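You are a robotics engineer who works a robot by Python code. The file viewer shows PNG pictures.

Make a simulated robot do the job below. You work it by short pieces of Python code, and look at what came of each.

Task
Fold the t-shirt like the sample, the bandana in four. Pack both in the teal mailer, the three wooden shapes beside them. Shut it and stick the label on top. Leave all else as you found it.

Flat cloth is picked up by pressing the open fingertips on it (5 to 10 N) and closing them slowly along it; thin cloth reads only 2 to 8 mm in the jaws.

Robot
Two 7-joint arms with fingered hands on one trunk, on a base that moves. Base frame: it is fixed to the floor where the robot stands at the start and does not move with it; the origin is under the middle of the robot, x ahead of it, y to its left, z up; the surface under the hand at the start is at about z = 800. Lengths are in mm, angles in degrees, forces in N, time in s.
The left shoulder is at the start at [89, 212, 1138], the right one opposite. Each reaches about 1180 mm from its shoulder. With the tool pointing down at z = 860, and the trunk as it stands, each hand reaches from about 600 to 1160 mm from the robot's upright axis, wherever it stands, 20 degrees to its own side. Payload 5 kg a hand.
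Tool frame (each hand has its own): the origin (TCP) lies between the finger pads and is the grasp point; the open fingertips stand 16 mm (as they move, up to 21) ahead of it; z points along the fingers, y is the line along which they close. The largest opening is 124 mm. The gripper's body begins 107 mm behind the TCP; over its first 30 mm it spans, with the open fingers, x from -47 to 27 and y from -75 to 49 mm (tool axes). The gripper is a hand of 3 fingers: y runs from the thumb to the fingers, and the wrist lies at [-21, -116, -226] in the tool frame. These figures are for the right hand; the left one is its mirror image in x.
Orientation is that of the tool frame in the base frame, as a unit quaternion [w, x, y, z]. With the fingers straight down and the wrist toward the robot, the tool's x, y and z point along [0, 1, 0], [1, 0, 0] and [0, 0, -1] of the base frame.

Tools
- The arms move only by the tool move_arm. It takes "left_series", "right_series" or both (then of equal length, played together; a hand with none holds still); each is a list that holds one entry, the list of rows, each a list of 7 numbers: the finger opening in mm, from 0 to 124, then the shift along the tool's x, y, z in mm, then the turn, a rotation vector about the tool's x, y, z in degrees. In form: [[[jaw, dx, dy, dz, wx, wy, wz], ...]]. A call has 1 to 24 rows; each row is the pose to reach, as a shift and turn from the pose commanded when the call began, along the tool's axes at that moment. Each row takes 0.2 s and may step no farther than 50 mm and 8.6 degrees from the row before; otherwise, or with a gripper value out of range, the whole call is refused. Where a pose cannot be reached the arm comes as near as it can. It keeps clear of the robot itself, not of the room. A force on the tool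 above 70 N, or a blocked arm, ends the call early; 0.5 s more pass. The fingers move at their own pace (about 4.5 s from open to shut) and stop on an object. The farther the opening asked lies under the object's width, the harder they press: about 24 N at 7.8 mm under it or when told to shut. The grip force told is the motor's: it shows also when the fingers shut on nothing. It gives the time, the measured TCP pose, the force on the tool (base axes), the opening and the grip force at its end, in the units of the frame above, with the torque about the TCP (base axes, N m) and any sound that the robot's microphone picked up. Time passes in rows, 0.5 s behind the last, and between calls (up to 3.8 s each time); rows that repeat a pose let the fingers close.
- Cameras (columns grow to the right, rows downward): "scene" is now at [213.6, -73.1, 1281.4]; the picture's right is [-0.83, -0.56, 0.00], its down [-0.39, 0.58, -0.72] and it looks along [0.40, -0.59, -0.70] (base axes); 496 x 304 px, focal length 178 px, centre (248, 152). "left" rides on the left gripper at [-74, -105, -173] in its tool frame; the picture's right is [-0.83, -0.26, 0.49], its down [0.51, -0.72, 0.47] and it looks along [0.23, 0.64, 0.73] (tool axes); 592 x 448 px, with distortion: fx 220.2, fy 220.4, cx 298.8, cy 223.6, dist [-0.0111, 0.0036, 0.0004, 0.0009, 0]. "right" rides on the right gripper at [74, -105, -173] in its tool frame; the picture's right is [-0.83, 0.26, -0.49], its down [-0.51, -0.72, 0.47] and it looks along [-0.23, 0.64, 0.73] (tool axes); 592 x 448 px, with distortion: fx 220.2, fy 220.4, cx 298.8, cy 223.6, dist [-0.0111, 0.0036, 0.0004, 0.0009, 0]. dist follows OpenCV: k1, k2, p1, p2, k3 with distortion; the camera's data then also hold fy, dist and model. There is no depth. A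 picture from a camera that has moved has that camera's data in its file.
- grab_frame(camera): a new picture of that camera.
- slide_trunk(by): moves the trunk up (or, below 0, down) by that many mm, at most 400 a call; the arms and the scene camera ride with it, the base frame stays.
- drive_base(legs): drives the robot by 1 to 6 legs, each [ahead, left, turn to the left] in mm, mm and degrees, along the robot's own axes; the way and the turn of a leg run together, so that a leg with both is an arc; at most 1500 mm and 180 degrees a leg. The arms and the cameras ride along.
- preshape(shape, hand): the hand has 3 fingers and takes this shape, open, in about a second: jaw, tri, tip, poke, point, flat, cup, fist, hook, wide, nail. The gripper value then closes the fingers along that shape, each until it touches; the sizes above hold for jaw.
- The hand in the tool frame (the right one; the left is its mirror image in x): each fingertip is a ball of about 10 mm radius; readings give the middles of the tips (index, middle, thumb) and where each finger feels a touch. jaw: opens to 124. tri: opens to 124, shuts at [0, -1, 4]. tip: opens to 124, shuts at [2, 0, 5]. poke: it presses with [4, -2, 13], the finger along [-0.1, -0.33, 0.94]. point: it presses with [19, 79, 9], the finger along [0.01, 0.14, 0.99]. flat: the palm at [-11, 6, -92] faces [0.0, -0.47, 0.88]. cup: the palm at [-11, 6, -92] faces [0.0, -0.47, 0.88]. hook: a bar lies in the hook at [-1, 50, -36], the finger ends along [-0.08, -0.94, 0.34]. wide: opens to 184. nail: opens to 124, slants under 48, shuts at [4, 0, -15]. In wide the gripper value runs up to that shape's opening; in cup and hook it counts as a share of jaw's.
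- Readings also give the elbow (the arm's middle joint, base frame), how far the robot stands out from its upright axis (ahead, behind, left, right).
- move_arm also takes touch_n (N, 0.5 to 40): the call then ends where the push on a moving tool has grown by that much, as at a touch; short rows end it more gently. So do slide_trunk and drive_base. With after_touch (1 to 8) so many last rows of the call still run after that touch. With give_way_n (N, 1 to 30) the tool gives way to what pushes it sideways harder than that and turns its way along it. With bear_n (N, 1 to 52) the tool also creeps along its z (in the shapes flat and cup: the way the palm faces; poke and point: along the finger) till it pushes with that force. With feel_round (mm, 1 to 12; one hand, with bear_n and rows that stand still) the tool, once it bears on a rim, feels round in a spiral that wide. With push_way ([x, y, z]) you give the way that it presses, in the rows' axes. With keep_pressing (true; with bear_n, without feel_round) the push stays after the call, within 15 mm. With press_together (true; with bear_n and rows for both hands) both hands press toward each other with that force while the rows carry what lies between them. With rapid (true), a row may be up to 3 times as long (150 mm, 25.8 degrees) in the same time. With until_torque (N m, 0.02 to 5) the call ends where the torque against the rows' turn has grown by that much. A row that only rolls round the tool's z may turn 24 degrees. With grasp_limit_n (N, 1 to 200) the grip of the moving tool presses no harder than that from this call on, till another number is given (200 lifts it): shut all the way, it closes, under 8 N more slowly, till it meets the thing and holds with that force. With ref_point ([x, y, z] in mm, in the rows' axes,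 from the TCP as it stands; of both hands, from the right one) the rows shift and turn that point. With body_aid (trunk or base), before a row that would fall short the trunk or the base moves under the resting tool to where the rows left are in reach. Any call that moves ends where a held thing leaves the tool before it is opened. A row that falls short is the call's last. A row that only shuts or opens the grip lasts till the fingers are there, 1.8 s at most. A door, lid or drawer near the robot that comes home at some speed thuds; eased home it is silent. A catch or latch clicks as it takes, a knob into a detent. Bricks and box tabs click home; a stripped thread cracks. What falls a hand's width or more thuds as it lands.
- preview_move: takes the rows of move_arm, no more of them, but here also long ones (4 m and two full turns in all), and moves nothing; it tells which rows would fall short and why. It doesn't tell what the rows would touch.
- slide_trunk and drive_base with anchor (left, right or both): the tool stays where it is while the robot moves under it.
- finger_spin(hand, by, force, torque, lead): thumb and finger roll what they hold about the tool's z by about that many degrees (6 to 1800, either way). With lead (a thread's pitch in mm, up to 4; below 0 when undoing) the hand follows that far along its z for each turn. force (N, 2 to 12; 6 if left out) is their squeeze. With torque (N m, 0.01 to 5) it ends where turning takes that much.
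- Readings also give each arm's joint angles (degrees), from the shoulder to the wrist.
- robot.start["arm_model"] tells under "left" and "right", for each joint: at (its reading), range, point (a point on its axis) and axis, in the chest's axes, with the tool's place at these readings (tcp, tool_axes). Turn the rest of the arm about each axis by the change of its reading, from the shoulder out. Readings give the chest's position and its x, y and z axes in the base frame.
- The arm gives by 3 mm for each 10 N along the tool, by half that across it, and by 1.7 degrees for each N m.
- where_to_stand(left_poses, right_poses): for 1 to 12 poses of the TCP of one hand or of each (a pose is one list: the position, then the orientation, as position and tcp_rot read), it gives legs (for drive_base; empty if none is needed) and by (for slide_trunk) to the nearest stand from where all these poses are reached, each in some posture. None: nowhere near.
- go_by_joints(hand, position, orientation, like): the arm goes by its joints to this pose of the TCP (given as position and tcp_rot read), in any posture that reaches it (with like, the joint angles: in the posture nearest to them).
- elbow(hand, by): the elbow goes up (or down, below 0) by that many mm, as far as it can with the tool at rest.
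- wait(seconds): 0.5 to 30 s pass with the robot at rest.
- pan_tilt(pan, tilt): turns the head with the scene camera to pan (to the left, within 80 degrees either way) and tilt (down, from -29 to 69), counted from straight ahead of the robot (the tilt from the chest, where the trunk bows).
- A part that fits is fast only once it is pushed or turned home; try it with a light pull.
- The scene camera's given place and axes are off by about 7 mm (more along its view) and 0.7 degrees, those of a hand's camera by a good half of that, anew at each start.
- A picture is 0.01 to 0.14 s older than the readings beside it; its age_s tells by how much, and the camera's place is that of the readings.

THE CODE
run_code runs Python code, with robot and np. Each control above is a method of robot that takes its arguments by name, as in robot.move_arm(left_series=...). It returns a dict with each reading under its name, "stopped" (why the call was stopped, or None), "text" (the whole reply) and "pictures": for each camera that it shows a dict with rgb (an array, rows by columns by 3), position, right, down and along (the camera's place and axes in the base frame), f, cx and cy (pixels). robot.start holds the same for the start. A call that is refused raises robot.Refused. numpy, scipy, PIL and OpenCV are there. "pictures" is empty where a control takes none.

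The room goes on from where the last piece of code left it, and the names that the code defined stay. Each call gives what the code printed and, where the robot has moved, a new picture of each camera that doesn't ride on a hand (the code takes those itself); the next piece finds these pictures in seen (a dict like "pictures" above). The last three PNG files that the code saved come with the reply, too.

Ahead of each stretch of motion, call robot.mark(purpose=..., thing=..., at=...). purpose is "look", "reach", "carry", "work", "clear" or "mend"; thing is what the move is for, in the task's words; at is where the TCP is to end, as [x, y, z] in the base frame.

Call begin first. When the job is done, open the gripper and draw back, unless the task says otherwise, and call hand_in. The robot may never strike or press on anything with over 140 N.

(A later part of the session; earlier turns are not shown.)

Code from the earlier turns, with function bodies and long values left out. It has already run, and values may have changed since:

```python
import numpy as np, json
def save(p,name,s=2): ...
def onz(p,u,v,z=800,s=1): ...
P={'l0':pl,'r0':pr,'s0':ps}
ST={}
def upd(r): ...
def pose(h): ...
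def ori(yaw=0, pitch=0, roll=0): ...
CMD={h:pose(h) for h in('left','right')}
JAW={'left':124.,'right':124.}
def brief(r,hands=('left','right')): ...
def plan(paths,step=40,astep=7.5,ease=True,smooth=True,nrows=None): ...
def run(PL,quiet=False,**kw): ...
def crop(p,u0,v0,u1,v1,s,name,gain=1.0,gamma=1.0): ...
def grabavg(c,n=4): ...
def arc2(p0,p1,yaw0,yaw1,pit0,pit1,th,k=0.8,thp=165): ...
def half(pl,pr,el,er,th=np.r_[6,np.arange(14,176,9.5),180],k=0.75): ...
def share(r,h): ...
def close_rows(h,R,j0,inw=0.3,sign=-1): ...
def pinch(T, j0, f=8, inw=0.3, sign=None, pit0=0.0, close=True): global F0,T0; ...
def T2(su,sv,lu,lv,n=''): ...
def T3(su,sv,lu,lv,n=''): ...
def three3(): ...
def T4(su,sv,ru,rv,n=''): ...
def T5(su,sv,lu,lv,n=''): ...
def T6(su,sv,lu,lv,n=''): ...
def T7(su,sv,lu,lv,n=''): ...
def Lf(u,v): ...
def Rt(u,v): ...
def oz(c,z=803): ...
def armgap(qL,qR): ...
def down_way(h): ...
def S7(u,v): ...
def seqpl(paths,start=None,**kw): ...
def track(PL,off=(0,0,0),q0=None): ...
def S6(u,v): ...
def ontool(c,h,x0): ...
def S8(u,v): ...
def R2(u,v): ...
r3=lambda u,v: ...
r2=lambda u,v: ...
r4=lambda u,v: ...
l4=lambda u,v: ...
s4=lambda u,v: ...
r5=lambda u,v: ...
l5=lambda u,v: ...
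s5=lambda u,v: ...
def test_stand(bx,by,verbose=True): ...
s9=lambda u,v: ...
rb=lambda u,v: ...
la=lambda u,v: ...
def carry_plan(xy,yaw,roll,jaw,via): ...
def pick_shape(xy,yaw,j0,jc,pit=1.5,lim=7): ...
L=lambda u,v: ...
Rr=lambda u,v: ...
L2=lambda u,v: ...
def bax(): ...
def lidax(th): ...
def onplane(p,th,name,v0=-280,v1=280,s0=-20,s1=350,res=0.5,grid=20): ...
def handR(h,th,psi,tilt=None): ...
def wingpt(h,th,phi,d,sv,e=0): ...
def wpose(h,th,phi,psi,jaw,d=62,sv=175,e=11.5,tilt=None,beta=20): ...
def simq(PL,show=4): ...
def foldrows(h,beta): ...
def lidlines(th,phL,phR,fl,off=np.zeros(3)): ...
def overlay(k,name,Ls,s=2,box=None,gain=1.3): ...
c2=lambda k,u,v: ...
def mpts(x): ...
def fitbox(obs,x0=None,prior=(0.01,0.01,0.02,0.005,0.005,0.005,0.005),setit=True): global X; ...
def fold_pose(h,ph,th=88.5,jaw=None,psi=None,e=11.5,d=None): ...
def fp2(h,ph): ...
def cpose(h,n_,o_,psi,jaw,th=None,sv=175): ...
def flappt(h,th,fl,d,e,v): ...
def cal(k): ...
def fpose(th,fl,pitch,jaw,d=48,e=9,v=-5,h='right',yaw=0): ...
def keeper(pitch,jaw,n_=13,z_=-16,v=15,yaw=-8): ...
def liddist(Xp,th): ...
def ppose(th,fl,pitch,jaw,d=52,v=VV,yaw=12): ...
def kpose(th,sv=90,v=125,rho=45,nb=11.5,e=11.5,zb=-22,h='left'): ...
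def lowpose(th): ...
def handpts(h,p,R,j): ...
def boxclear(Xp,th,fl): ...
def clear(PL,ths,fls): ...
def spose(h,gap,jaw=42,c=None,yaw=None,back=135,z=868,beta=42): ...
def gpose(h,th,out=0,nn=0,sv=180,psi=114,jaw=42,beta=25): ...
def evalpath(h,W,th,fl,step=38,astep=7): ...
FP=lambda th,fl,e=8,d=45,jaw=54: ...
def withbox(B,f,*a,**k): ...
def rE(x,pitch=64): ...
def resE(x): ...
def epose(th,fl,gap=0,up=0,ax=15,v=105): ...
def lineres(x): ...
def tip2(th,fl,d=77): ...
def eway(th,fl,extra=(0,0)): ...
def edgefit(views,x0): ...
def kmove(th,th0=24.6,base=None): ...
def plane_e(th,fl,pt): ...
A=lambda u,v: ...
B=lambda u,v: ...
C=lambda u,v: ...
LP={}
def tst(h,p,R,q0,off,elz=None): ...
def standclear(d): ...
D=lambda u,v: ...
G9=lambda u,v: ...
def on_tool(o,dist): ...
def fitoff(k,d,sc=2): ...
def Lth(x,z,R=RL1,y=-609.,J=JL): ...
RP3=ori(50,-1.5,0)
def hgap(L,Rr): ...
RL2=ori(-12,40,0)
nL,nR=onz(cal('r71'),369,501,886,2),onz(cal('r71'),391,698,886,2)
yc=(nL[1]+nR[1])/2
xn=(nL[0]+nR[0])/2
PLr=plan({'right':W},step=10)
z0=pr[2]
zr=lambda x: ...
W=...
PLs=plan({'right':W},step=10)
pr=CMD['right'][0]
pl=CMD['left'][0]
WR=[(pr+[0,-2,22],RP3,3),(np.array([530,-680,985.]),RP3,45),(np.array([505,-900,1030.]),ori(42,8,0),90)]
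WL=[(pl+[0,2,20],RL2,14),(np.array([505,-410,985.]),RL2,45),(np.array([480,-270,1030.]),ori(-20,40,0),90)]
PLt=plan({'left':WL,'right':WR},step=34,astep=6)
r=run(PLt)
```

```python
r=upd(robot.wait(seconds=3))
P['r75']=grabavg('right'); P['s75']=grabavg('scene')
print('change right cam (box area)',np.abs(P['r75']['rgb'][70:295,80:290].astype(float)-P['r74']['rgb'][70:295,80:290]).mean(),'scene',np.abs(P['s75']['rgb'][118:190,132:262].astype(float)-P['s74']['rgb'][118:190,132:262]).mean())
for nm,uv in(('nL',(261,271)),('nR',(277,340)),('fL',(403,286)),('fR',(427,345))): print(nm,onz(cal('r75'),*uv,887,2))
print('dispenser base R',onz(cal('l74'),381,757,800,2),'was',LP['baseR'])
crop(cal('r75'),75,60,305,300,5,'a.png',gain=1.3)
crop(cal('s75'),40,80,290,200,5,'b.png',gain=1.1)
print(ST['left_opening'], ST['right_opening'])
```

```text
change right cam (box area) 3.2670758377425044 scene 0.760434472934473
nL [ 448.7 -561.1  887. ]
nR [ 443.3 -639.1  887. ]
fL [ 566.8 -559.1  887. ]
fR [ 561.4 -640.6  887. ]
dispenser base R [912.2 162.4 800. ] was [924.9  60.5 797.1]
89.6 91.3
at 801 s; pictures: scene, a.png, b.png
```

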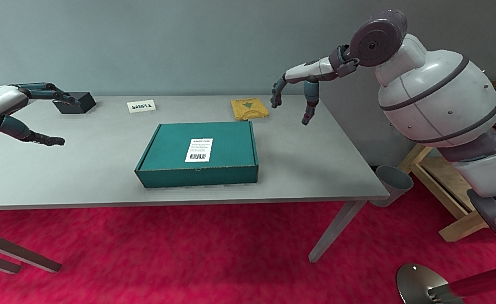

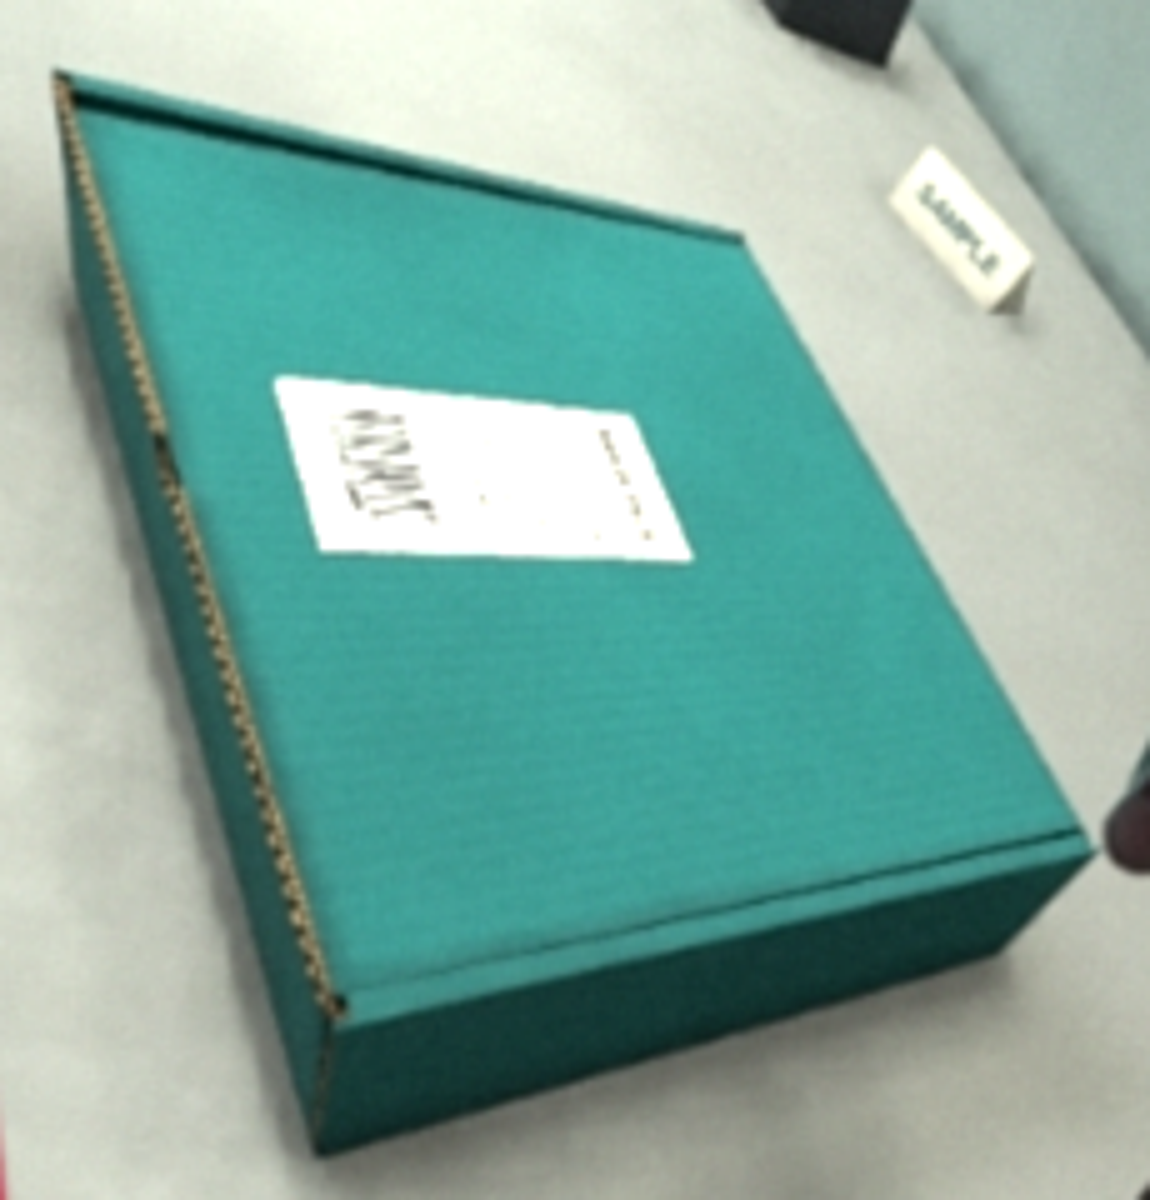

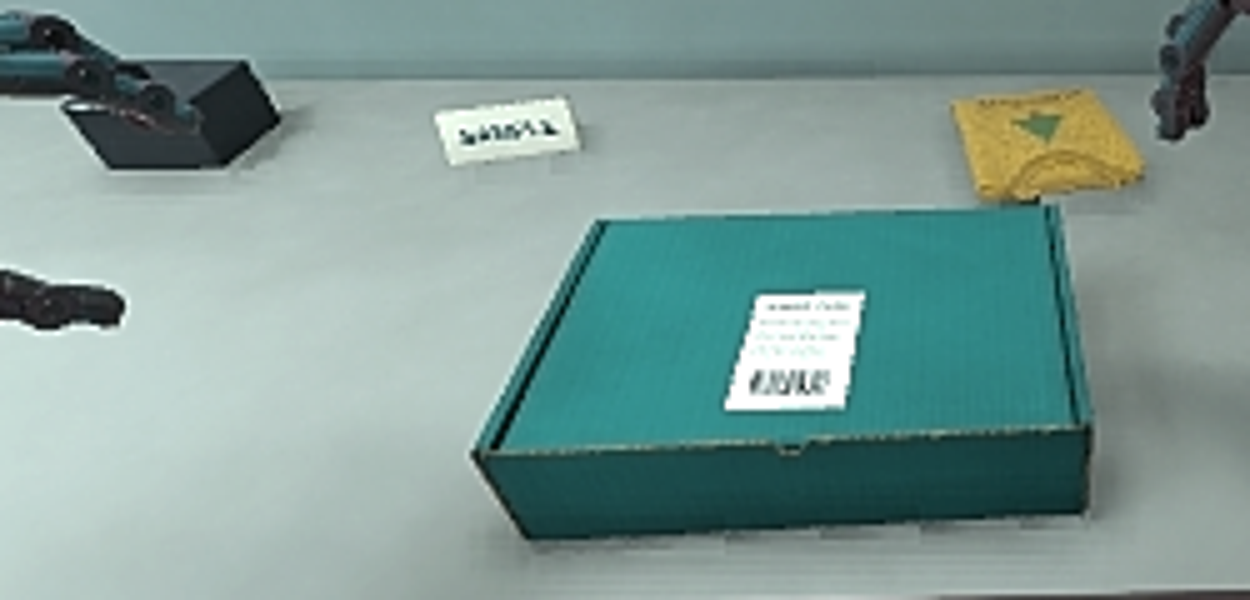

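```python
Ld=[[LP['topFL'],LP['topBL'],LP['topBR']],[LP['topFL'],LP['baseL'],LP['baseR']],[LP['barL'],LP['barR']]]
overlay('s75','a.png',Ld,12,box=(40,82,110,122),gain=1.5)
overlay('l74','b.png',Ld,8,box=(160,305,245,390),gain=1.5)
```

```text
at 801 s; pictures: a.png, b.png
```

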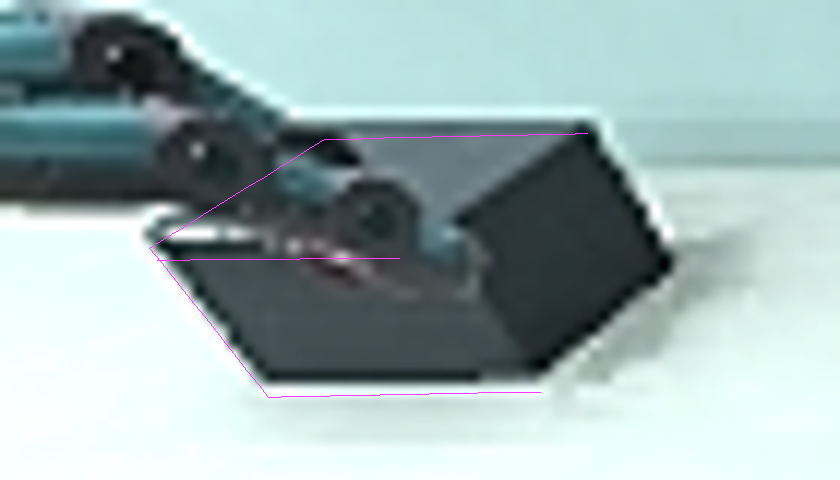

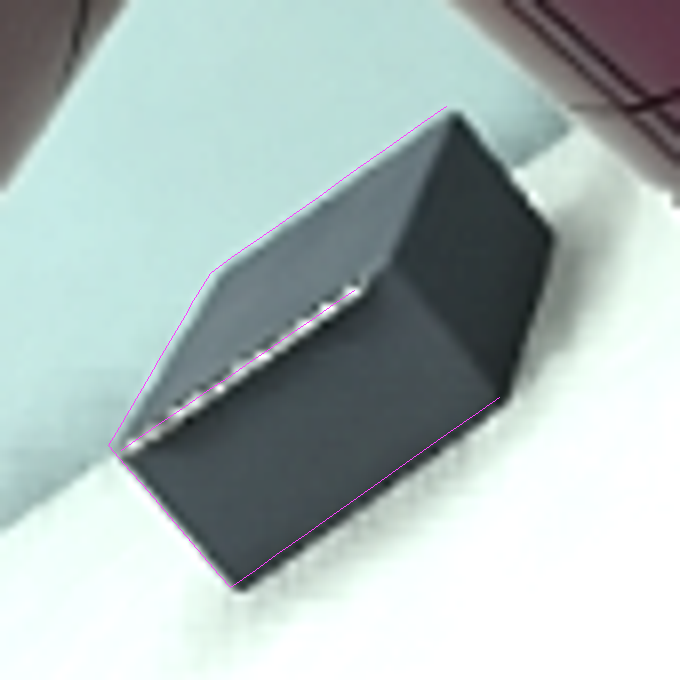

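Request:
hand_in()

```text
Handed in.
```

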